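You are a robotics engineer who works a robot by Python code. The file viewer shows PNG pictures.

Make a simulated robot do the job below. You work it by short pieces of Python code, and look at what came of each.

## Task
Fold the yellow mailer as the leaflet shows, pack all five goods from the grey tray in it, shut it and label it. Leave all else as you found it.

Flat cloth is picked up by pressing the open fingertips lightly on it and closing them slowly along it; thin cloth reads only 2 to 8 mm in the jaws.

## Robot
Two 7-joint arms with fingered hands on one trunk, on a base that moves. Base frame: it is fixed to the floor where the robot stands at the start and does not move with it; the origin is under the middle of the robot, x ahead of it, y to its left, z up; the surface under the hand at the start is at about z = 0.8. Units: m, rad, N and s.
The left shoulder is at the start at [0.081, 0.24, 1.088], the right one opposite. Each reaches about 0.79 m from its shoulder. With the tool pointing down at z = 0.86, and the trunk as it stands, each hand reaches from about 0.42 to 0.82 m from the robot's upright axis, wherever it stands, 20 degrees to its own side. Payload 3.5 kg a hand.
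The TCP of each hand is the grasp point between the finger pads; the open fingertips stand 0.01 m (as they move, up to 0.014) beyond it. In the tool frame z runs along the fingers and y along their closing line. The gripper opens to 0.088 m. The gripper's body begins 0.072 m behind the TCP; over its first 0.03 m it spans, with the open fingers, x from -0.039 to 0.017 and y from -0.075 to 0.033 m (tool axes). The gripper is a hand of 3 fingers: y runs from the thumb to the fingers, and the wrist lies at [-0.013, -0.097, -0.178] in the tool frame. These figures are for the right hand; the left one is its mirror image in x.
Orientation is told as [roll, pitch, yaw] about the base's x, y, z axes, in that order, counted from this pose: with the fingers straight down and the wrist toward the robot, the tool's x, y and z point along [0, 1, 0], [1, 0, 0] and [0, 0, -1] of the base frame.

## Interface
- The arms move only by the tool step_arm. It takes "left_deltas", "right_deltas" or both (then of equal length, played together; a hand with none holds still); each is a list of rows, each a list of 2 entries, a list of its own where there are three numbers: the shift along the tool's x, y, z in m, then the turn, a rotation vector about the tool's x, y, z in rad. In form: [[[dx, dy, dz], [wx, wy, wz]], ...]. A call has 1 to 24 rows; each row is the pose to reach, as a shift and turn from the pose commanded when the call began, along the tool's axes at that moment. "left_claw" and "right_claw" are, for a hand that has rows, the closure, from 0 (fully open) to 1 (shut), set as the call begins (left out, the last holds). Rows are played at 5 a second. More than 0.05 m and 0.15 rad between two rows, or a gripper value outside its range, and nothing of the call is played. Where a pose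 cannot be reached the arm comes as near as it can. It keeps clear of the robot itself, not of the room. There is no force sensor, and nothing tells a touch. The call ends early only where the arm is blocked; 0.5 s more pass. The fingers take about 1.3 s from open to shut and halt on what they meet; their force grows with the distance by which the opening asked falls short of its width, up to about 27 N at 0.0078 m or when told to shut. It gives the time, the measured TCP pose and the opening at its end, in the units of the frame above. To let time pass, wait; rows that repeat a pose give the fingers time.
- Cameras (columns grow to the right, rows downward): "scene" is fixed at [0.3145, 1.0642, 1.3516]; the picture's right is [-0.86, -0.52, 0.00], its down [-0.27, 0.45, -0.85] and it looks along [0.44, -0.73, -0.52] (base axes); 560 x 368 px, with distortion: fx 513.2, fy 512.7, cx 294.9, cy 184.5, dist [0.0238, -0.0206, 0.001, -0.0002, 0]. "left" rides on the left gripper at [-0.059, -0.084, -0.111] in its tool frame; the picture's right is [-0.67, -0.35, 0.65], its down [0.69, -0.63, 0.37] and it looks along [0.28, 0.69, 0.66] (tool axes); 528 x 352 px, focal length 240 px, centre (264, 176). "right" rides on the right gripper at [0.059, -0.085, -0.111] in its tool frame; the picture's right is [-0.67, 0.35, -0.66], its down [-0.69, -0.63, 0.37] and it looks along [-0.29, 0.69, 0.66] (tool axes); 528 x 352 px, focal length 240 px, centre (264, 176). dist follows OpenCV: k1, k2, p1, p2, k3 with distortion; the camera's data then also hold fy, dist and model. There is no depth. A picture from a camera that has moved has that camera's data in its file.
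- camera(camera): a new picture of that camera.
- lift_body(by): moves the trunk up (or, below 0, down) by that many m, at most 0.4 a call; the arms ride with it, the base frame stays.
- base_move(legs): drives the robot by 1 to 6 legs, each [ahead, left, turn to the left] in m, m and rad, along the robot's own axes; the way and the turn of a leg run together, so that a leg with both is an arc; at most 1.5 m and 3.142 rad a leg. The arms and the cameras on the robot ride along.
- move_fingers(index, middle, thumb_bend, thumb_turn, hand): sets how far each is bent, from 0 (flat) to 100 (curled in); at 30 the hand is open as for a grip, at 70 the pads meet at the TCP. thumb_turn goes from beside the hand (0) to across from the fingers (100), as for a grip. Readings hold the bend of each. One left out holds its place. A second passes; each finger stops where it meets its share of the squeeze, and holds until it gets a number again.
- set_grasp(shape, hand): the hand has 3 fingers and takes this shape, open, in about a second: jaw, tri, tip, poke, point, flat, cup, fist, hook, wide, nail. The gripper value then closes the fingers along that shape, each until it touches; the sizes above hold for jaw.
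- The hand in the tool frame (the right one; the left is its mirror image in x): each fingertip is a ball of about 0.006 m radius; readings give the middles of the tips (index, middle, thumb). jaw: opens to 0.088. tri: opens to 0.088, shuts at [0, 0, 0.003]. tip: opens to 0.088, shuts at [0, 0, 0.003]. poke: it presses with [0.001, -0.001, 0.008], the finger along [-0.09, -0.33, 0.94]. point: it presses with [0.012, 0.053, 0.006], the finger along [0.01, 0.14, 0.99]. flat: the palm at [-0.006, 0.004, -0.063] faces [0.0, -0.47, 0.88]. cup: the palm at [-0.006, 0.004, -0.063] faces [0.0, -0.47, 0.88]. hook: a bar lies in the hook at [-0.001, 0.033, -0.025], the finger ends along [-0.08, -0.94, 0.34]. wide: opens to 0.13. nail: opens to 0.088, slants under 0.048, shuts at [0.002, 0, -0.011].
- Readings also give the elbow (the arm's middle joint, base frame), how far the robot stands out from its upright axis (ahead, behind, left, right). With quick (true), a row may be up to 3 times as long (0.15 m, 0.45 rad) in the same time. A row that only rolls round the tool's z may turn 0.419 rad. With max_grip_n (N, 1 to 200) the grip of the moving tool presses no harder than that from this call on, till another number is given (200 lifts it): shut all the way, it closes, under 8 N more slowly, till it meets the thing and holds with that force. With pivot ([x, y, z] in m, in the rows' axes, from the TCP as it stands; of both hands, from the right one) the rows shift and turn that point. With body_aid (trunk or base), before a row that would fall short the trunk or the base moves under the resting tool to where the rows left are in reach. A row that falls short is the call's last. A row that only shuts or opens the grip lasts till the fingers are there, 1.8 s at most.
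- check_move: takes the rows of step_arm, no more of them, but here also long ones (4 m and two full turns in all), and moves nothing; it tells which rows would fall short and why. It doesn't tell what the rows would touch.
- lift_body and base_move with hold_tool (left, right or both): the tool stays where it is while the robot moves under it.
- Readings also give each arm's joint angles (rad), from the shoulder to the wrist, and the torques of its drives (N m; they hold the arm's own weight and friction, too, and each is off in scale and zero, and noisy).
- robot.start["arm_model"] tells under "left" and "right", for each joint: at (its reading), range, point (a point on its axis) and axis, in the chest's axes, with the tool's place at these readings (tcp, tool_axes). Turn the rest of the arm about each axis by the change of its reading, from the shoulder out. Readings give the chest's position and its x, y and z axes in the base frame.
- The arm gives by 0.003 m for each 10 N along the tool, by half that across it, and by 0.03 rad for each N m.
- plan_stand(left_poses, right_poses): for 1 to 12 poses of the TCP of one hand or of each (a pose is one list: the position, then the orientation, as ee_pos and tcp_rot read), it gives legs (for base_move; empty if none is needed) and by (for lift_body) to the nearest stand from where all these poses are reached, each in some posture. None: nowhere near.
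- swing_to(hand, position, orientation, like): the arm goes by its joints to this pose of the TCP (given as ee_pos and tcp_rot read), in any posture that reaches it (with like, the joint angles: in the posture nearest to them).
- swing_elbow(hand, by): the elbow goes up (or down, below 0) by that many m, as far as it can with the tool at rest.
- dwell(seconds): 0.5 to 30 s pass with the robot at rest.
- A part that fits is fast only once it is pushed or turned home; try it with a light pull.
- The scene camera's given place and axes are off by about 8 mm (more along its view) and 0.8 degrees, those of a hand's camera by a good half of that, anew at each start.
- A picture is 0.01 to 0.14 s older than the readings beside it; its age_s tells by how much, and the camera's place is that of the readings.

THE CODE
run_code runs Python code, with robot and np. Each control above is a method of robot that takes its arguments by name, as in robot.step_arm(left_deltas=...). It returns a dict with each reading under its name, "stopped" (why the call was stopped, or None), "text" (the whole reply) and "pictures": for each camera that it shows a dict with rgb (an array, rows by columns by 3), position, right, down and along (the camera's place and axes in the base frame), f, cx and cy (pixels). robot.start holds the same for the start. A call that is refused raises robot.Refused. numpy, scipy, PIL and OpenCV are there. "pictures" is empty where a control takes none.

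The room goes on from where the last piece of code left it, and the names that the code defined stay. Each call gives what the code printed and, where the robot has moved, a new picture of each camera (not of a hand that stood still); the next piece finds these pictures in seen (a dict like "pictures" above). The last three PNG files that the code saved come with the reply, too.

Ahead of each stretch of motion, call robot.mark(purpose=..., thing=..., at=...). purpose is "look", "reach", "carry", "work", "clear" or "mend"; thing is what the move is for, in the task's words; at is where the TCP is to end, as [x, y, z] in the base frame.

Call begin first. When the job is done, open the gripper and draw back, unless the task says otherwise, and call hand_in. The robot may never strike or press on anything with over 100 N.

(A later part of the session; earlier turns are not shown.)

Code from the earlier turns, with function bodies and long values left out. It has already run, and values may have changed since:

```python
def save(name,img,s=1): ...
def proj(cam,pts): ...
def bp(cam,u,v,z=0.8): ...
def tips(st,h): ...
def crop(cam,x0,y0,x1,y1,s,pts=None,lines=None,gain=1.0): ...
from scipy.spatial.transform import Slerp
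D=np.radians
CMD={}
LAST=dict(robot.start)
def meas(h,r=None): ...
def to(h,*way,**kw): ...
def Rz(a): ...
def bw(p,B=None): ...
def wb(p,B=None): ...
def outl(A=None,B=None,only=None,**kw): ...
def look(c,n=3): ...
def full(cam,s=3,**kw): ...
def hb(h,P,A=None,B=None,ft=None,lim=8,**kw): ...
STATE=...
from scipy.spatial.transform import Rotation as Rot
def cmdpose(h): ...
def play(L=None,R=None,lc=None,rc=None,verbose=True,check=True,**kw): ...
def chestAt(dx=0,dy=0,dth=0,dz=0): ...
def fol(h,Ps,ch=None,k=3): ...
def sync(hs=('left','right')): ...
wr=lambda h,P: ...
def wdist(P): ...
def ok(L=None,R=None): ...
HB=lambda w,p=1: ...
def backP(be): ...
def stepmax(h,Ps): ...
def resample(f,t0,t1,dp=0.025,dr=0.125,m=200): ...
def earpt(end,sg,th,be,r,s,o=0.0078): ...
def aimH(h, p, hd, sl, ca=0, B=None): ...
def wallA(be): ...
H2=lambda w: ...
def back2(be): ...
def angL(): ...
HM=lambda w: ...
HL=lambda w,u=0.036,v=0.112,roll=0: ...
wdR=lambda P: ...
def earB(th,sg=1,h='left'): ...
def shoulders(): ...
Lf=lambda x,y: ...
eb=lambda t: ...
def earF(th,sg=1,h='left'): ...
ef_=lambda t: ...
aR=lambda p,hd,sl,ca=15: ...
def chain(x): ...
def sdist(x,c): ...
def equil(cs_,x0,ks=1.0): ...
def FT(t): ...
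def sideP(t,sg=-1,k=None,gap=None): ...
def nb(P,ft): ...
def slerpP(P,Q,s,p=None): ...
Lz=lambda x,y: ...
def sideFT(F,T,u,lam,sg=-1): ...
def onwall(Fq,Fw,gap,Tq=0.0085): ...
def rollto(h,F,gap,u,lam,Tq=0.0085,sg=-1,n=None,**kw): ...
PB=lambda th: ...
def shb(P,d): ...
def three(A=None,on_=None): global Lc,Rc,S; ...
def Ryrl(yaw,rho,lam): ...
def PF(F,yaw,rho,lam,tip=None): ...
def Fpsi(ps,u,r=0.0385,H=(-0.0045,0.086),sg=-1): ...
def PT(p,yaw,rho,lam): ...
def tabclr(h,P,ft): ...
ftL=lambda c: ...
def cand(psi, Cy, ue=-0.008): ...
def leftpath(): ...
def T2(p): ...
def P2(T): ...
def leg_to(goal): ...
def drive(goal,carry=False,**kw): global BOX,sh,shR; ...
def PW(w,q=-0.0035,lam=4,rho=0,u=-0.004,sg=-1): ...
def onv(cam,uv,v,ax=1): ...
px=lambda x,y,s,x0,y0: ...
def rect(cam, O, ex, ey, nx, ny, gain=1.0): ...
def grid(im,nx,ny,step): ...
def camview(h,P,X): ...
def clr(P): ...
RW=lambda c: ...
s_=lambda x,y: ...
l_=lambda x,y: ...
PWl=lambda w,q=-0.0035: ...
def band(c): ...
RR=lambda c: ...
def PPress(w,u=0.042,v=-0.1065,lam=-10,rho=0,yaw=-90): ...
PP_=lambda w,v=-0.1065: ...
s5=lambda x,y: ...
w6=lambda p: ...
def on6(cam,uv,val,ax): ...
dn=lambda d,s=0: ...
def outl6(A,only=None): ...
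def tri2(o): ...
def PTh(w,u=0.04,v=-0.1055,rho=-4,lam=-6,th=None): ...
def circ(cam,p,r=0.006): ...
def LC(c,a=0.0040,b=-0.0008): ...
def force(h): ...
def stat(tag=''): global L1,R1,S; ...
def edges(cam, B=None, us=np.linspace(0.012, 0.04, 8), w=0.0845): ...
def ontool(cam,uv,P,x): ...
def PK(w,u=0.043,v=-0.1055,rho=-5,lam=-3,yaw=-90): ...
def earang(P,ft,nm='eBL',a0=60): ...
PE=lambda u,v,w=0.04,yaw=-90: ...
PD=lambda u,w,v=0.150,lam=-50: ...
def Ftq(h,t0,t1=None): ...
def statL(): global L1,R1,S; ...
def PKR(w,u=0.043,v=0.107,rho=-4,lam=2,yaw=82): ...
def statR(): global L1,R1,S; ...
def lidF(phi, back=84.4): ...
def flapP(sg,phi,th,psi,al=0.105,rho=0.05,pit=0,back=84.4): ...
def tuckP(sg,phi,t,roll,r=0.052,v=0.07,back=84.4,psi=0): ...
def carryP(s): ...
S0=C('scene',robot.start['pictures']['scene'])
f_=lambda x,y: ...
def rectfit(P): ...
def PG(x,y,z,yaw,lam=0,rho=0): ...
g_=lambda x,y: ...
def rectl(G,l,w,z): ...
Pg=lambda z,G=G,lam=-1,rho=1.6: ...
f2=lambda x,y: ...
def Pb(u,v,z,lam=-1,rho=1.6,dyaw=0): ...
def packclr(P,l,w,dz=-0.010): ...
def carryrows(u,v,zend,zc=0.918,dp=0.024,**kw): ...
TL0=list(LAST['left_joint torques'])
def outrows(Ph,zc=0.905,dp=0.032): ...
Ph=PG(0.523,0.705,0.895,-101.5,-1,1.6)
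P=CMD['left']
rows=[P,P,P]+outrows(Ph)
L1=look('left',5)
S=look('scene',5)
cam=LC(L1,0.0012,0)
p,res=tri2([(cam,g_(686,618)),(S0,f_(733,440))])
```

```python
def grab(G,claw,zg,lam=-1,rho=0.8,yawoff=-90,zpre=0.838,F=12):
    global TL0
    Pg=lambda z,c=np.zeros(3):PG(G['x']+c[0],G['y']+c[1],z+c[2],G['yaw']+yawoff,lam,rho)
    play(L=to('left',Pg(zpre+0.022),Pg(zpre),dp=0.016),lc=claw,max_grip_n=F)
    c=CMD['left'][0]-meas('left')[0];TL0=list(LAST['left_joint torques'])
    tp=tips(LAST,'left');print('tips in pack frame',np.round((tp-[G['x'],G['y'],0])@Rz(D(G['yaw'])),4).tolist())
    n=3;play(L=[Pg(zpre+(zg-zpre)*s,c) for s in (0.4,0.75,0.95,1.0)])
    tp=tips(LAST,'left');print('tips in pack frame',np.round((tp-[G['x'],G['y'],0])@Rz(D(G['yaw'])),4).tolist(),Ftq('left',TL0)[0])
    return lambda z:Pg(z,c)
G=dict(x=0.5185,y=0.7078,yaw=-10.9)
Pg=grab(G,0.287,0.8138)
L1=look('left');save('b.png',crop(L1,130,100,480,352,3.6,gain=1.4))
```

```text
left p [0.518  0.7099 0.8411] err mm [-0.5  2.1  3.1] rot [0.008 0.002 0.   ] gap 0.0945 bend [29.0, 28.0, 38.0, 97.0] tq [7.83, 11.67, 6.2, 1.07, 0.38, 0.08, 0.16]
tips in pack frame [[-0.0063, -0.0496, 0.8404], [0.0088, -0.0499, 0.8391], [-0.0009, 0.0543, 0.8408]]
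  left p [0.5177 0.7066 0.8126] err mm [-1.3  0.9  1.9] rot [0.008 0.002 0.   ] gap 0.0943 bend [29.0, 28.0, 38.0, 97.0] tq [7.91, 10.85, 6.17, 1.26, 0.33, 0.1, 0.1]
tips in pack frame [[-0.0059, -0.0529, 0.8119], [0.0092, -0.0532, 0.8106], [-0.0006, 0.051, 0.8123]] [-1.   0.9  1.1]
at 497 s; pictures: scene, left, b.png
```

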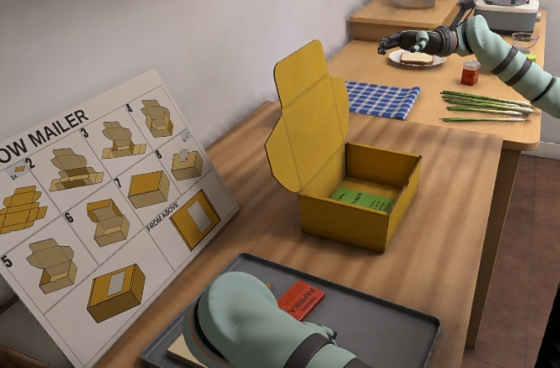

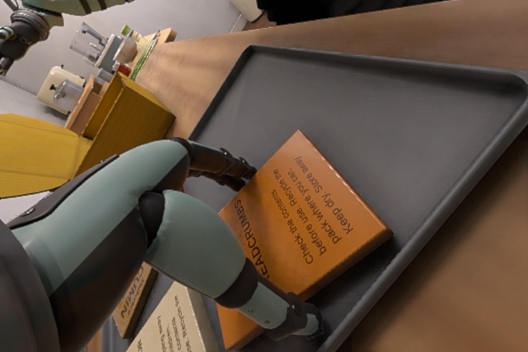

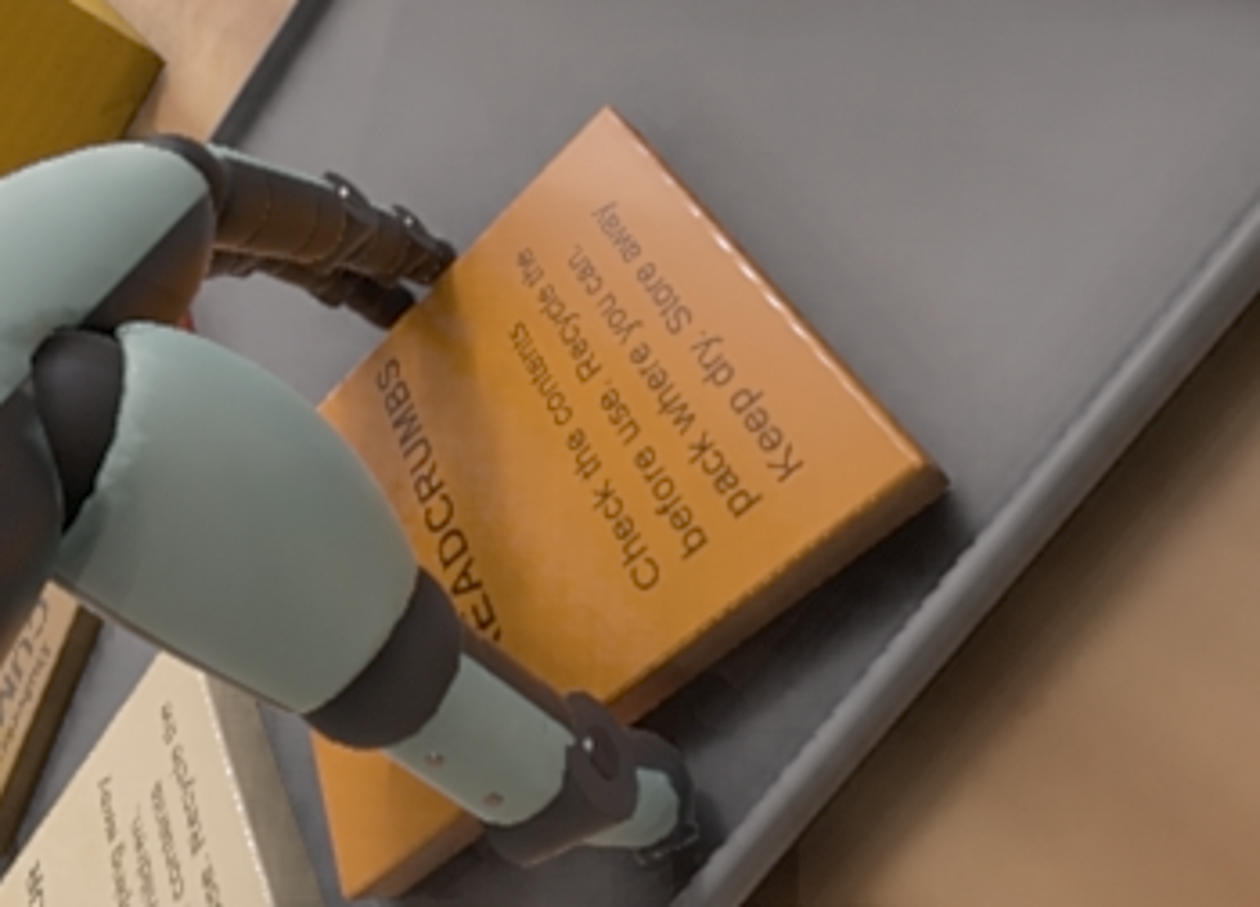

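```python
play(L=[Pg(0.8148)]*3,lc=1.0,max_grip_n=12);zg=meas('left')[0][2]
robot.mark(purpose='carry',thing='orange pack (breadcrumbs)',at=[float(a) for a in bw((0.003,0,0.021))])
play(L=[Pg(z) for z in (0.820,0.830,0.843)])
print(zg,np.round((tips(LAST,'left')-[G['x'],G['y'],0])@Rz(D(G['yaw'])),4))
assert 0.072<LAST['left_finger_gap']<0.088
L1=look('left');save('b.png',crop(L1,130,100,480,352,3.6,gain=1.4))
```

```text
left p [0.5177 0.7067 0.813 ] err mm [-1.3  1.   1.3] rot [0.008 0.002 0.   ] gap 0.0794 bend [33.0, 33.0, 33.0, 97.0] tq [7.42, 10.88, 5.91, 1.77, 0.44, 0.11, 0.17]
  left p [0.5178 0.7057 0.8411] err mm [-1.2  0.   1.2] rot [0.008 0.002 0.   ] gap 0.0794 bend [33.0, 35.0, 33.0, 98.0] tq [8.08, 11.18, 6.24, 1.08, 0.44, 0.14, 0.16]
0.813 [[-0.005  -0.0483  0.8375]
 [ 0.009  -0.0471  0.8382]
 [-0.0007  0.0458  0.8387]]
at 499 s; pictures: scene, left, b.png
```

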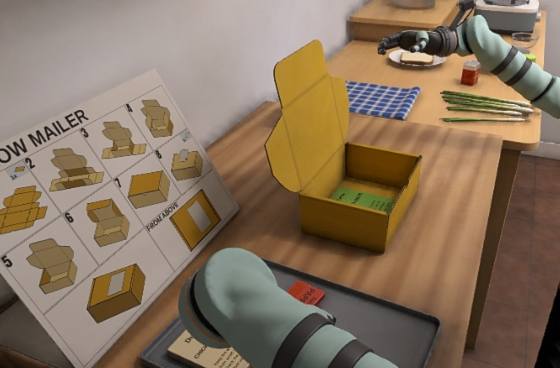

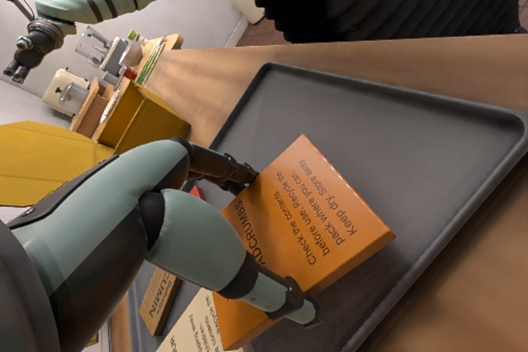

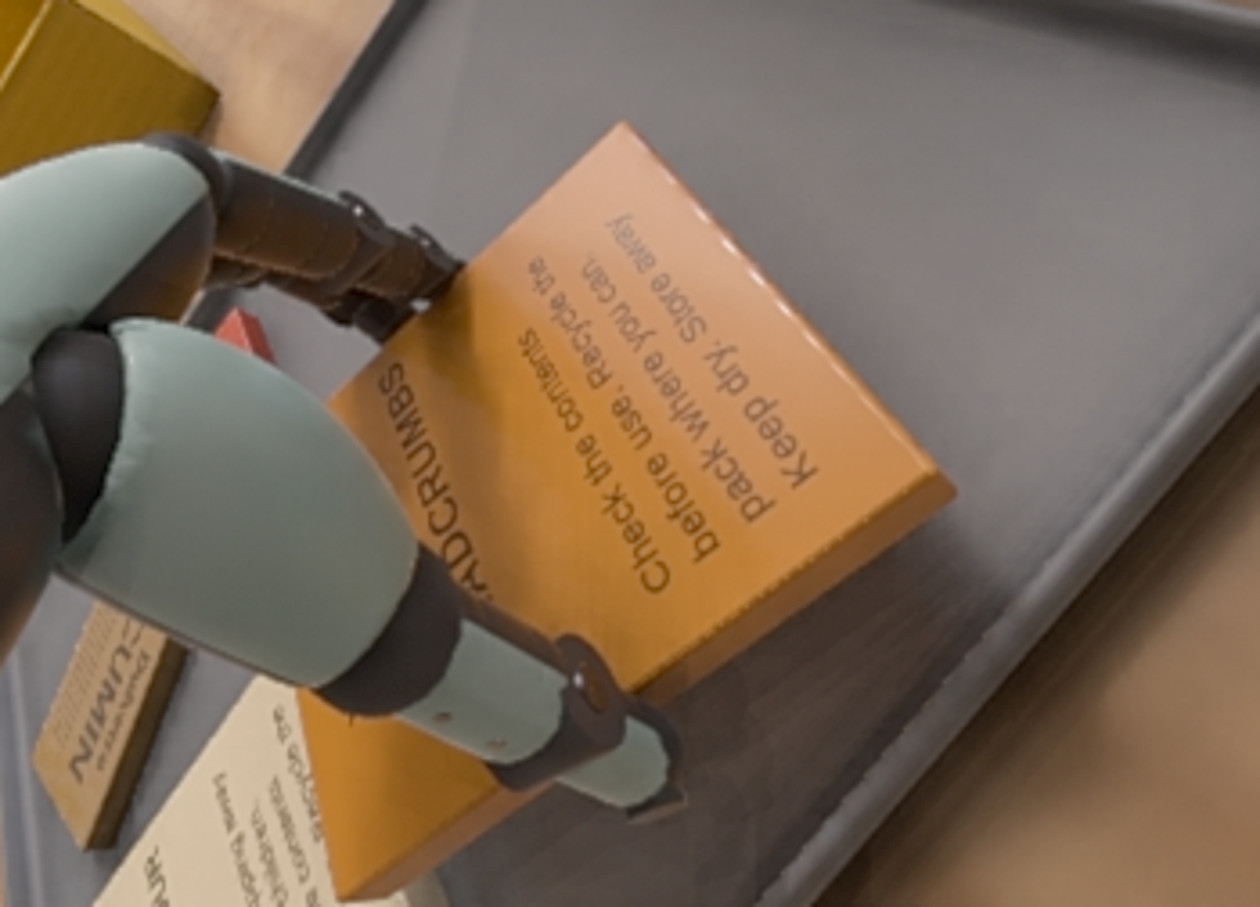

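```python
def setdown(u,v,z,**kw):
    global TL0
    play(L=carryrows(u,v,z,dp=0.03,**kw),verbose=False);TL0=list(LAST['left_joint torques']);c=CMD['left'][0][2]-meas('left')[0][2]
    play(L=[Pb(u,v,z+c+d,**kw) for d in (0.005,0.001,-0.0005)],verbose=False);F=Ftq('left',TL0)[0];print('down',meas('left')[0],F)
    k=0
    while F[2]<1.5 and k<2:
        k+=1;play(L=[Pb(u,v,z+c-0.0005-0.002*k,**kw)],verbose=False);F=Ftq('left',TL0)[0];print('down',meas('left')[0],F)
setdown(0.003,0,0.8205,rho=0.8)
Ph=PG(0.648,0.707,0.89,-88,-9,1)
print(wdist(Ph),wdist(PG(0.652,0.709,0.812,-88,-9,1)))
robot.mark(purpose='reach',thing='cream pack (chickpea flour) in the grey tray',at=[0.652,0.709,0.813])
P=CMD['left'];rows=[P,P,P]+outrows(Ph)
print([hb('left',Q,STATE,ft=[[-0.005,0.056,0],[0.009,0.056,0],[0,-0.056,0]],lim=12) for Q in rows[3:]],ok(L=rows+[PG(0.652,0.709,0.85,-88,-9,1),PG(0.652,0.709,0.812,-88,-9,1)]))
```

```text
down [0.6304 0.2996 0.8221] [0.5 1.2 5.1]
0.5385312981704928 0.5518498372481803
[{}, {}, {}, {}, {}, {}, {}, {}, {}, {}, {}, {}, {}, {}, {}, {}, {}, {}] OK
at 505 s; pictures: scene, left
```

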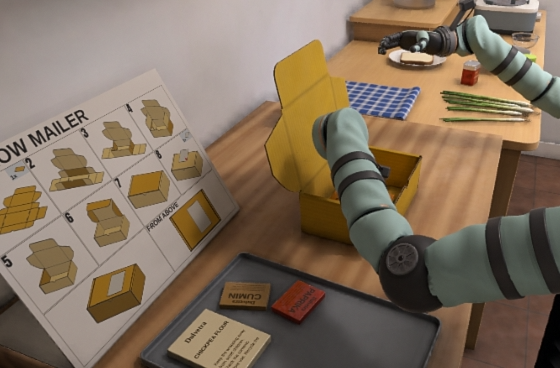

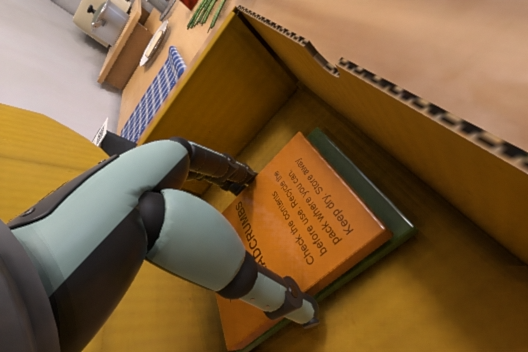

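```python
Ph=PG(0.648,0.707,0.89,-88,-5,1)
P=CMD['left'];P1=(P[0]+[0,0,0.001],P[1]);rows=[P1,P1,P1]+outrows(Ph)
play(L=rows,lc=0.24)
L1=look('left',5);S=look('scene',5)
save('b.png',full(L1,2.5,gain=1.2));save('a.png',crop(S,260,90,440,260,5,gain=1.3,lines=outl(STATE,only=['base'])))
```

```text
left p [0.647  0.7066 0.8928] err mm [-1.  -0.4  2.8] rot [ 0.001 -0.001 -0.   ] gap 0.0995 bend [27.0, 27.0, 7.0, 98.0] tq [11.28, 10.3, 5.46, 2.05, 0.36, 0.3, 0.16]
at 510 s; pictures: scene, left, b.png, a.png
```

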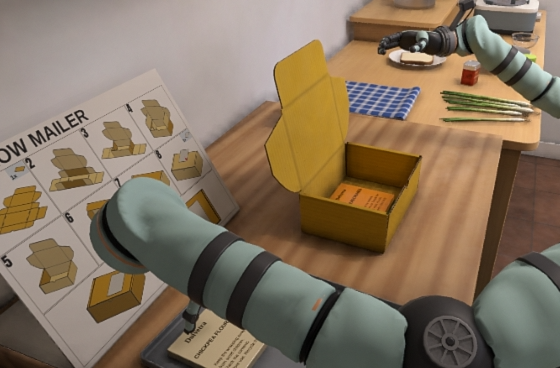

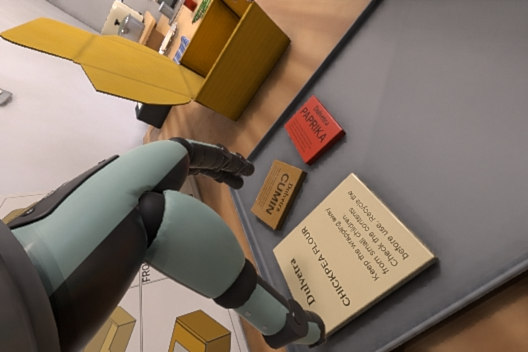

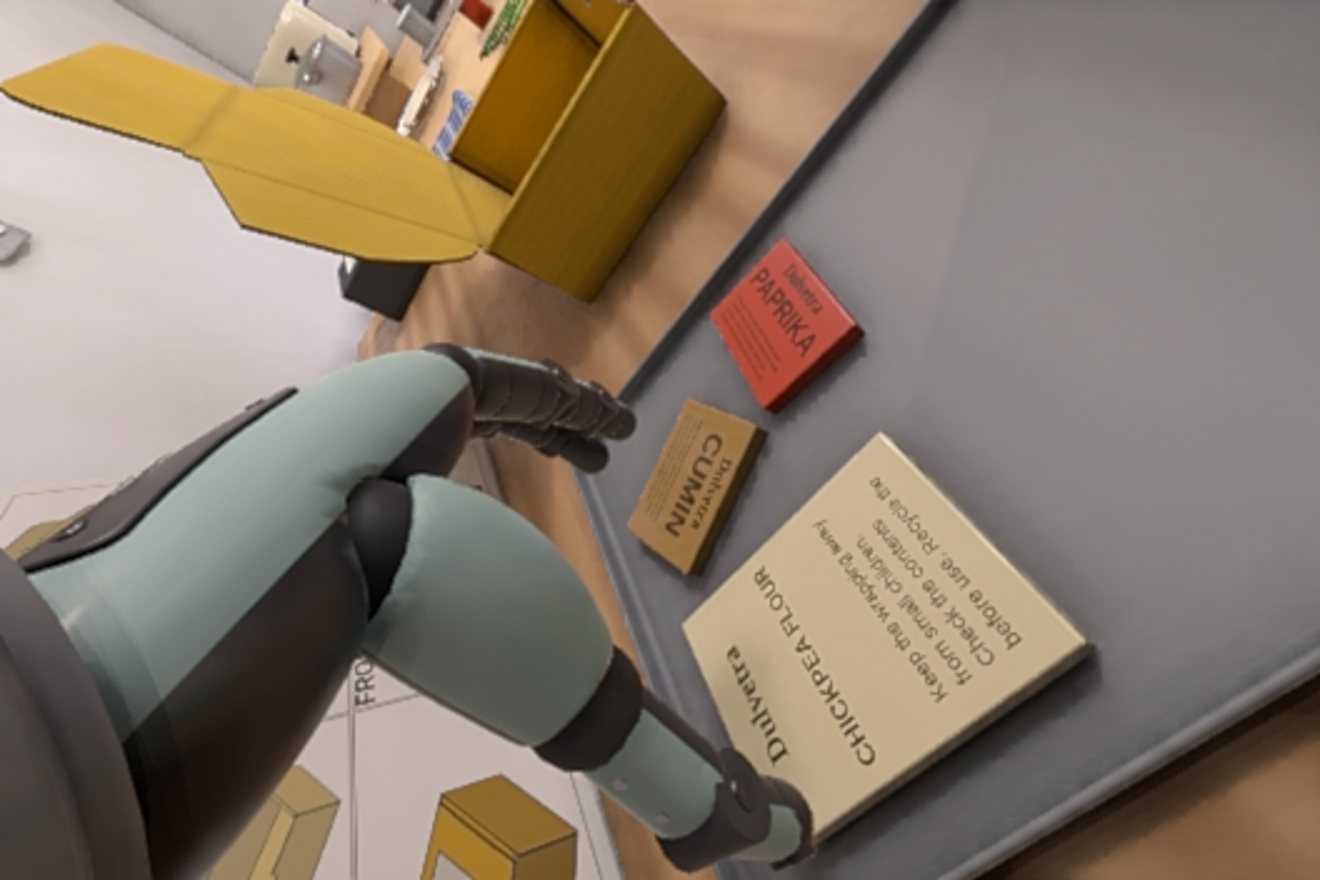

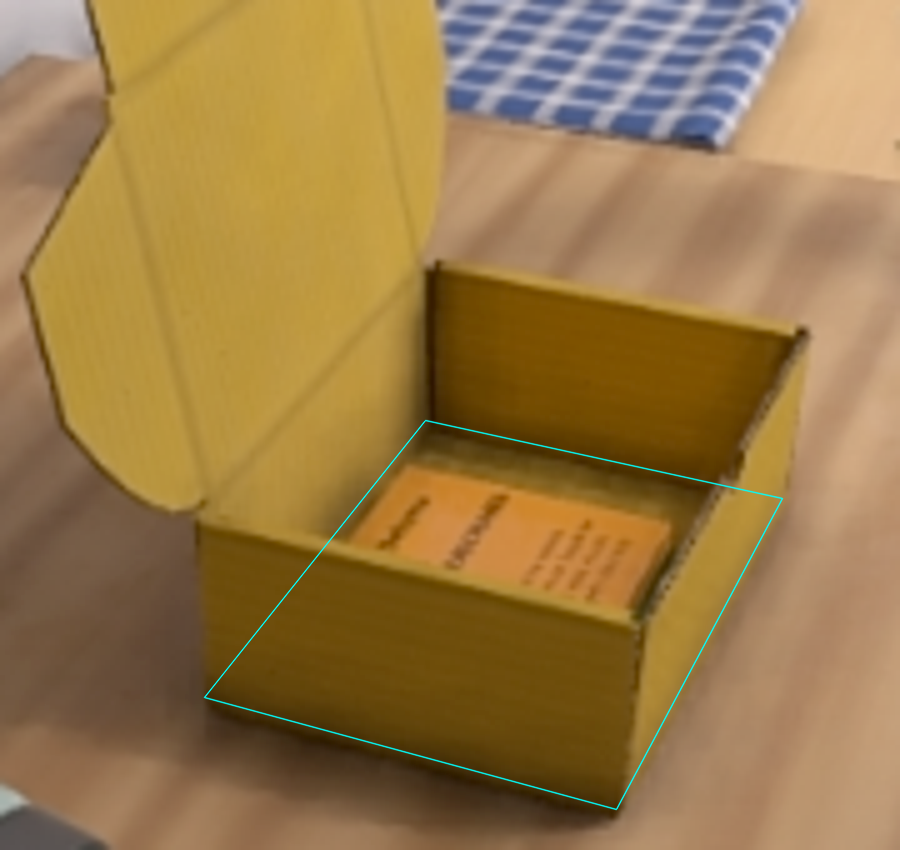

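```python
cam=LC(L1,0.0012,0)
for z in (0.816,0.819):
    Q=[bp(cam,*g_(*q),z) for q in [(881,432),(683,625),(1087,641)]];Q=[Q[0],Q[1],Q[1]+Q[2]-Q[0],Q[2]];print(z,rectfit(Q))
for z in (0.812,0.814):
    print('paprika',rectfit([bp(cam,*g_(*q),z) for q in [(783,238),(711,316),(763,406),(857,323)]]),'cumin',rectfit([bp(cam,*g_(*q),z) for q in [(689,399),(627,526),(686,573),(758,426)]]))
# thickness from top and bottom corners
for nm,a,b in [('cream',(1087,641),(1095,648)),('paprika',(857,323),(866,333)),('paprika',(763,406),(774,413)),('cumin',(686,573),(697,577)),('cumin',(758,426),(768,432))]:
    pb=bp(cam,*g_(*b),0.804);hs=np.arange(0.004,0.025,0.0005);e=[np.linalg.norm(proj(cam,pb+[0,0,h])[0]-g_(*a)) for h in hs];print(nm,round(hs[np.argmin(e)],4),round(min(e),1))
print('rim',[np.round(bp(cam,*g_(*q),0.816),4)[:2] for q in [(1300,655),(1100,780),(950,870)]],[np.round(bp(cam,*g_(*q),0.804),4)[:2] for q in [(800,190),(700,315),(640,390)]])
```

```text
0.816 (array([0.653 , 0.7109]), 0.1074, 0.0826, 2.5)
0.819 (array([0.6517, 0.7121]), 0.1056, 0.0812, 2.5)
paprika (array([0.6043, 0.5855]), 0.0491, 0.0677, -4.1) cumin (array([0.6795, 0.6152]), 0.0686, 0.0485, 25.2)
paprika (array([0.604 , 0.5877]), 0.0486, 0.067, -4.1) cumin (array([0.6784, 0.6171]), 0.0678, 0.048, 25.2)
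cream 0.009 1.5
paprika 0.008 0.7
paprika 0.008 0.3
cumin 0.007 0.5
cumin 0.007 0.3
rim [array([0.5688, 0.7713]), array([0.6156, 0.7738]), array([0.6592, 0.7755])] [array([0.5569, 0.5287]), array([0.6332, 0.5324]), array([0.6858, 0.5349])]
at 510 s; pictures: none, as the robot has not moved
```

```python
G=dict(x=0.653,y=0.7103,yaw=2.5)
Pg=grab(G,0.275,0.8135,lam=-4,rho=0.8)
assert abs(Ftq('left',TL0)[0][2])<7
play(L=[Pg(0.8138)]*3,lc=1.0,max_grip_n=12);zg=meas('left')[0][2]
robot.mark(purpose='carry',thing='cream pack (chickpea flour)',at=[float(a) for a in bw((0.003,0,0.035))])
play(L=[Pg(z) for z in (0.819,0.829,0.843)])
print(zg,np.round((tips(LAST,'left')-[G['x'],G['y'],0])@Rz(D(G['yaw'])),4))
L1=look('left');save('b.png',crop(L1,130,100,480,352,3.6,gain=1.4))
```

```text
left p [0.6533 0.7093 0.8389] err mm [ 0.3 -1.   0.9] rot [ 0.007  0.003 -0.001] gap 0.0939 bend [30.0, 28.0, 38.0, 98.0] tq [11.55, 10.39, 5.0, 2.42, 0.29, 0.26, 0.18]
tips in pack frame [[-0.0052, -0.053, 0.8377], [0.0092, -0.0544, 0.8374], [-0.0004, 0.0514, 0.8383]]
  left p [0.6524 0.7108 0.815 ] err mm [-0.3 -0.5  2.4] rot [0.008 0.002 0.   ] gap 0.0938 bend [29.0, 28.0, 38.0, 97.0] tq [11.65, 9.41, 4.74, 2.52, 0.28, 0.23, 0.11]
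tips in pack frame [[-0.006, -0.0515, 0.8137], [0.0084, -0.0529, 0.8134], [0.0, 0.0535, 0.8144]] [-0.5  1.   1.2]
  left p [0.6525 0.7115 0.8158] err mm [-0.2  0.2  2.9] rot [0.008 0.002 0.   ] gap 0.0829 bend [32.0, 35.0, 32.0, 97.0] tq [10.7, 8.6, 4.04, 1.59, 0.05, -0.04, 0.08]
  left p [0.6514 0.7119 0.8443] err mm [-1.3  0.6  2.2] rot [0.008 0.002 0.   ] gap 0.0827 bend [32.0, 35.0, 32.0, 97.0] tq [12.38, 9.5, 4.81, 2.19, 0.42, 0.15, 0.09]
0.8158 [[-0.0064 -0.0442  0.841 ]
 [ 0.0081 -0.0441  0.842 ]
 [-0.0014  0.0506  0.8418]]
at 514 s; pictures: scene, left, b.png
```

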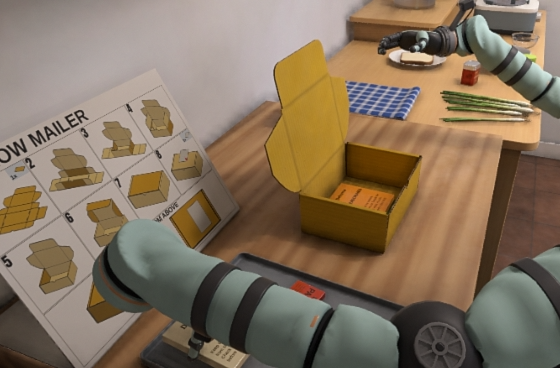

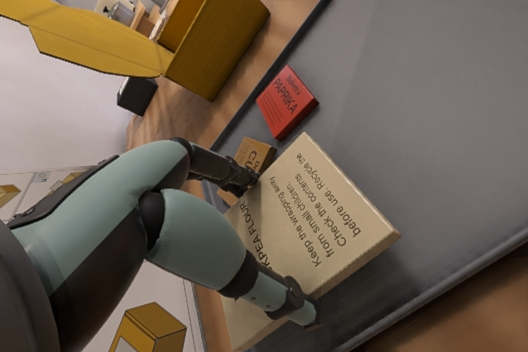

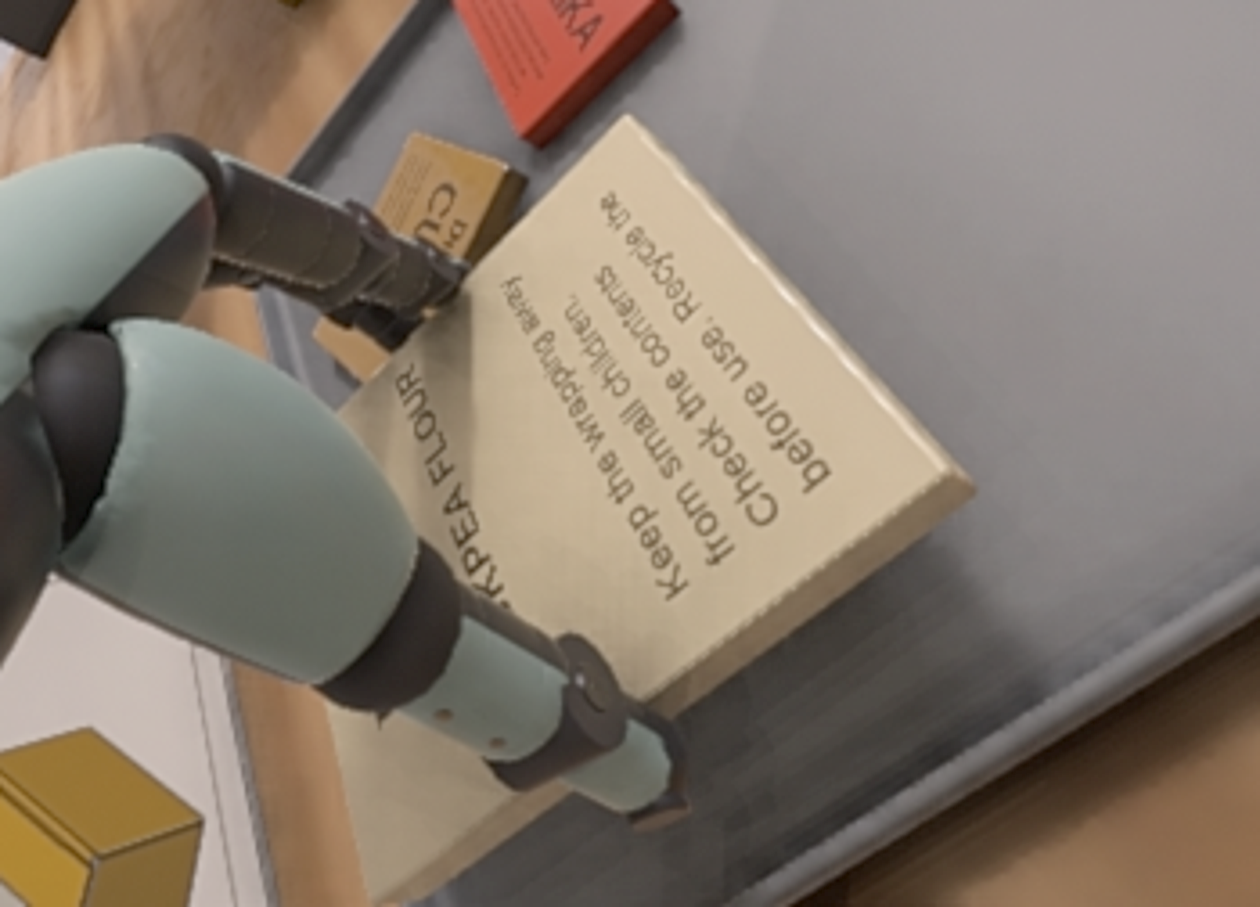

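```python
def topz(S,uvs,pts):
    out=[]
    for uv,p in zip(uvs,pts):
        hs=np.arange(0.005,0.07,0.0005);e=[np.linalg.norm(proj(S,bw((p[0],p[1],h)))[0]-uv) for h in hs];out.append((round(hs[np.argmin(e)],4),round(min(e),1)))
    return out
print(topz(S,[px(408,465,5,260,90),px(668,520,5,260,90)],[(0.056,-0.042),(-0.05,-0.042)]))
rows=carryrows(0.003,-0.002,0.837,dp=0.03,lam=-4,rho=0.8)
print([(packclr(P,0.108,0.084,-0.013),hb('left',P,STATE,lim=10)) for P in rows])
```

```text
[(np.float64(0.023), np.float64(1.4)), (np.float64(0.024), np.float64(0.8))]
[({}, {}), ({}, {}), ({}, {}), ({}, {}), ({}, {}), ({}, {}), ({}, {}), ({}, {}), ({}, {}), ({}, {}), ({}, {}), ({}, {}), ({}, {}), ({}, {}), ({}, {}), ({}, {}), ({}, {}), ({}, {}), ({}, {}), ({}, {})]
at 514 s; pictures: none, as the robot has not moved
```

```python
setdown(0.003,-0.002,0.8362,lam=-4,rho=0.8)
L1=look('left');save('c.png',crop(L1,130,60,480,352,3,gain=1.4))
G=dict(x=0.604,y=0.5845,yaw=-4)
Ph=PG(G['x'],G['y'],0.875,-94,-3,0.5)
robot.mark(purpose='reach',thing='red pack (paprika) in the grey tray',at=[0.604,0.5845,0.812])
P=CMD['left'];P1=(P[0]+[0,0,0.001],P[1]);rows=[P1,P1,P1]+outrows(Ph)
assert all(not hb('left',Q,STATE,ft=[[-0.005,0.056,0],[0.009,0.056,0],[0,-0.056,0]],lim=6) for Q in rows[3:])
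play(L=rows,lc=0.24)
L1=look('left',5);S=look('scene',5)
save('b.png',full(L1,2.5,gain=1.2));save('a.png',crop(S,260,90,440,260,5,gain=1.3,lines=outl(STATE,only=['base'])))
```

```text
down [0.6326 0.2993 0.8363] [-0.3  1.1  1.2]
down [0.6316 0.2982 0.8368] [0.1 1.6 2.8]
  left p [0.6042 0.5865 0.8759] err mm [0.2 2.  0.9] rot [ 0.006 -0.     0.003] gap 0.0956 bend [27.0, 27.0, 15.0, 97.0] tq [10.78, 8.76, 6.29, 1.72, 0.36, 0.19, 0.12]
at 524 s; pictures: scene, left, c.png, b.png, a.png
```

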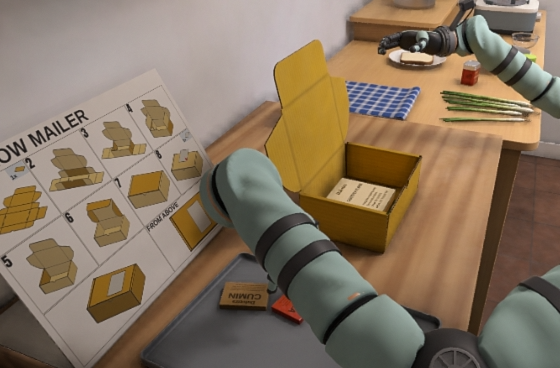

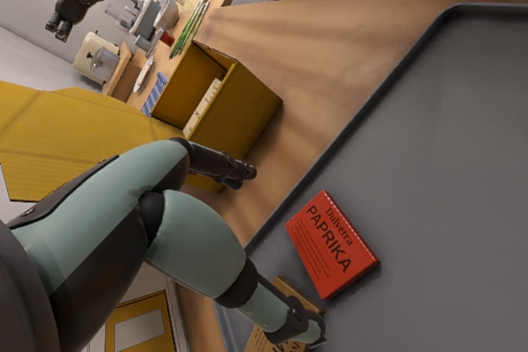

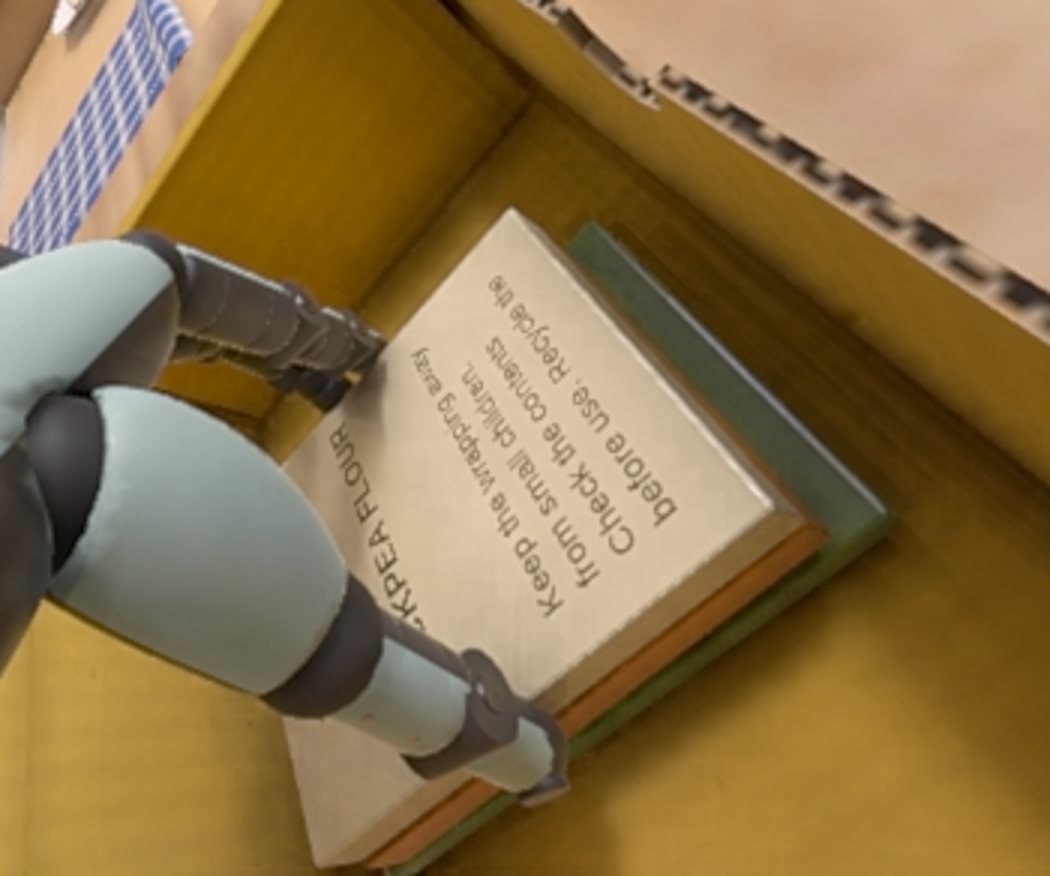

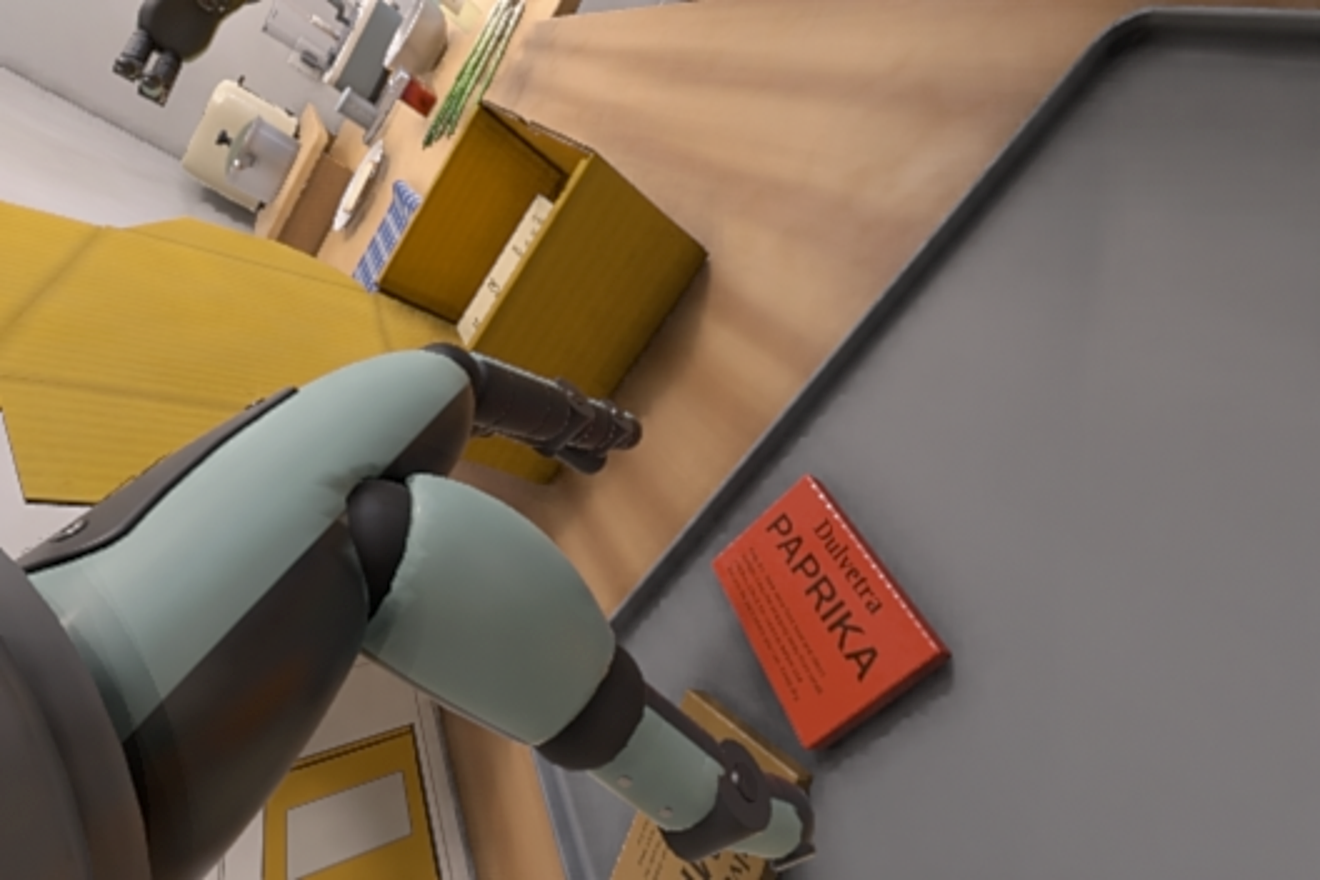

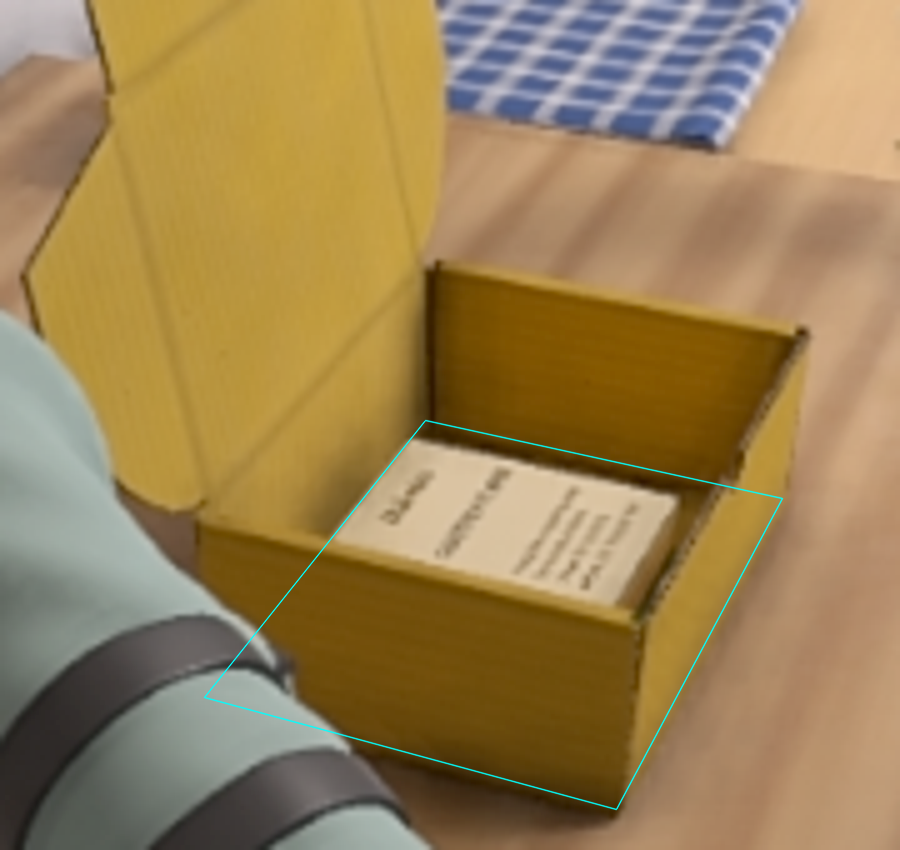

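```python
cam=LC(L1,0.0012,0)
c_,l_,w_,a_deg=rectfit([bp(cam,*g_(*q),0.812) for q in [(808,475),(713,560),(806,745),(945,652)]]);print(c_,l_,w_,a_deg)
print('stack',topz(S,[px(412,437,5,260,90),px(678,497,5,260,90)],[(0.055,-0.042),(-0.053,-0.042)]))
G=dict(x=float(c_[0])-0.001,y=float(c_[1])+0.0005,yaw=a_deg)
Pg=grab(G,0.385,0.8128,lam=-3,rho=0.3)
assert abs(Ftq('left',TL0)[0][2])<8
play(L=[Pg(0.8132)]*3,lc=1.0,max_grip_n=10);zg=meas('left')[0][2]
print(np.round((tips(LAST,'left')-[G['x'],G['y'],0])@Rz(D(G['yaw'])),4))
robot.mark(purpose='carry',thing='red pack (paprika)',at=[float(a) for a in bw((0.033,0,0.046))])
play(L=[Pg(z) for z in (0.818,0.828,0.843)])
L1=look('left');save('b.png',crop(L1,130,100,480,352,3.6,gain=1.4));print(zg)
```

```text
[0.6033 0.5825] 0.0486 0.069 -4.7
stack [(np.float64(0.036), np.float64(1.2)), (np.float64(0.035), np.float64(0.9))]
  left p [0.6017 0.585  0.8402] err mm [-0.6  2.   2.2] rot [-0.001  0.001  0.007] gap 0.077 bend [33.0, 34.0, 36.0, 98.0] tq [11.17, 8.12, 6.06, 1.74, 0.36, 0.22, 0.13]
tips in pack frame [[-0.0051, -0.0442, 0.837], [0.0099, -0.0441, 0.8386], [0.0, 0.048, 0.838]]
  left p [0.6028 0.5823 0.8144] err mm [-0.1  1.3  3.8] rot [-0.004  0.003  0.008] gap 0.0766 bend [33.0, 35.0, 37.0, 98.0] tq [9.5, 7.24, 5.23, 2.38, 0.35, 0.21, 0.11]
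tips in pack frame [[-0.0037, -0.0468, 0.8114], [0.0103, -0.0457, 0.8122], [0.0013, 0.0454, 0.812]] [1.9 1.2 1.9]
  left p [0.6026 0.5821 0.8146] err mm [-0.3  1.1  3.6] rot [-0.001  0.001  0.007] gap 0.0662 bend [40.0, 39.0, 41.0, 99.0] tq [10.39, 7.93, 5.14, 2.2, 0.16, 0.07, 0.13]
[[-0.0039 -0.0402  0.8109]
 [ 0.0106 -0.0406  0.8125]
 [ 0.0003  0.037   0.8114]]
  left p [0.6012 0.5821 0.8424] err mm [-1.7  1.1  1.6] rot [-0.001  0.001  0.007] gap 0.0657 bend [40.0, 40.0, 41.0, 99.0] tq [11.56, 8.11, 5.86, 1.69, 0.3, 0.33, 0.15]
0.8146
at 530 s; pictures: scene, left, b.png
```

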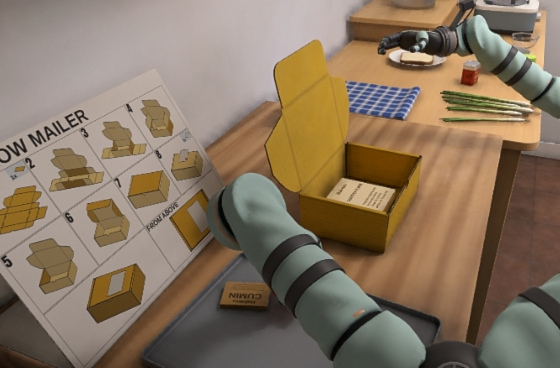

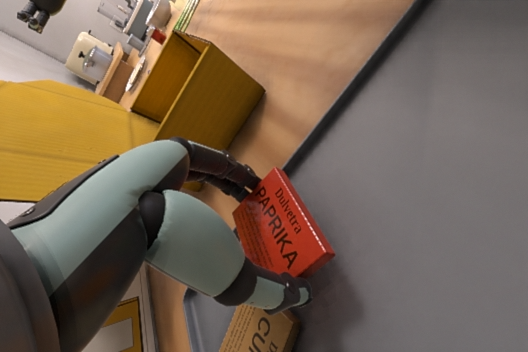

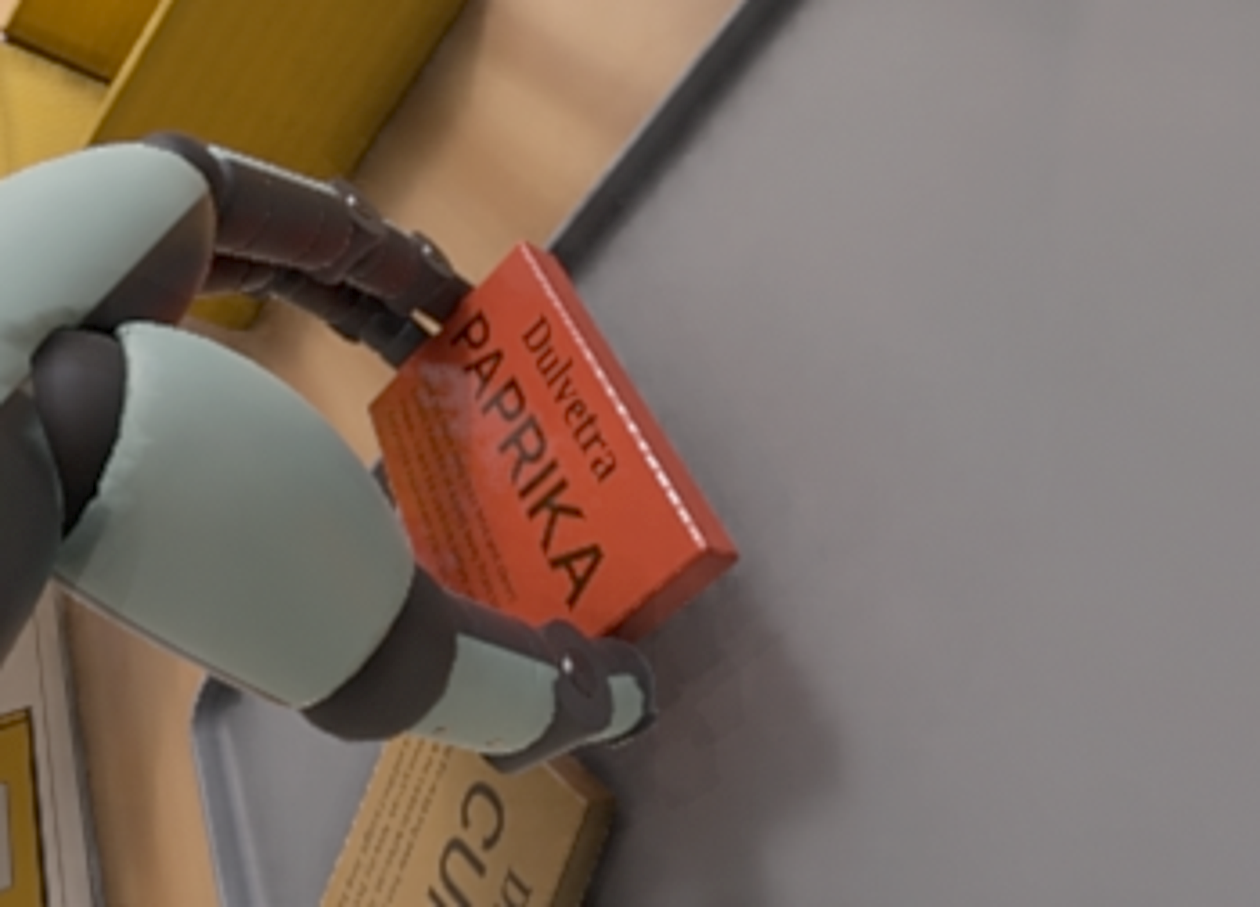

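```python
rows=carryrows(0.037,0,0.8452,dp=0.03,lam=-3,rho=0.3,zc=0.912)
assert all(not packclr(P,0.05,0.07) and not hb('left',P,STATE,lim=8) for P in rows),[(packclr(P,0.05,0.07),hb('left',P,STATE,lim=8)) for P in rows]
setdown(0.037,0,0.8452,lam=-3,rho=0.3)
L1=look('left');save('c.png',crop(L1,130,60,480,352,3,gain=1.4))
G=dict(x=0.679,y=0.613,yaw=25.5)
Ph=PG(G['x']-0.002,G['y'],0.872,-64.5,-3,0.3)
robot.mark(purpose='reach',thing='brown pack (cumin) in the grey tray',at=[0.679,0.613,0.812])
P=CMD['left'];P1=(P[0]+[0,0,0.001],P[1]);rows=[P1,P1,P1]+outrows(Ph)
assert all(not hb('left',Q,STATE,ft=[[-0.005,0.047,0],[0.009,0.047,0],[0,-0.047,0]],lim=6) for Q in rows[3:])
play(L=rows,lc=0.37)
L1=look('left',5);S=look('scene',5)
save('b.png',full(L1,2.5,gain=1.2));save('a.png',crop(S,260,90,440,260,5,gain=1.3,lines=outl(STATE,only=['base'])))
```

```text
down [0.6645 0.301  0.8459] [ 1.1 -1.1  0.3]
down [0.6642 0.3009 0.8447] [ 2.2 -1.6  3.9]
  left p [0.6769 0.6139 0.8742] err mm [-0.1  0.9  2.2] rot [ 0.003  0.001 -0.   ] gap 0.0835 bend [32.0, 33.0, 22.0, 98.0] tq [12.23, 8.48, 6.13, 2.16, 0.2, 0.33, 0.14]
at 540 s; pictures: scene, left, c.png, b.png, a.png
```

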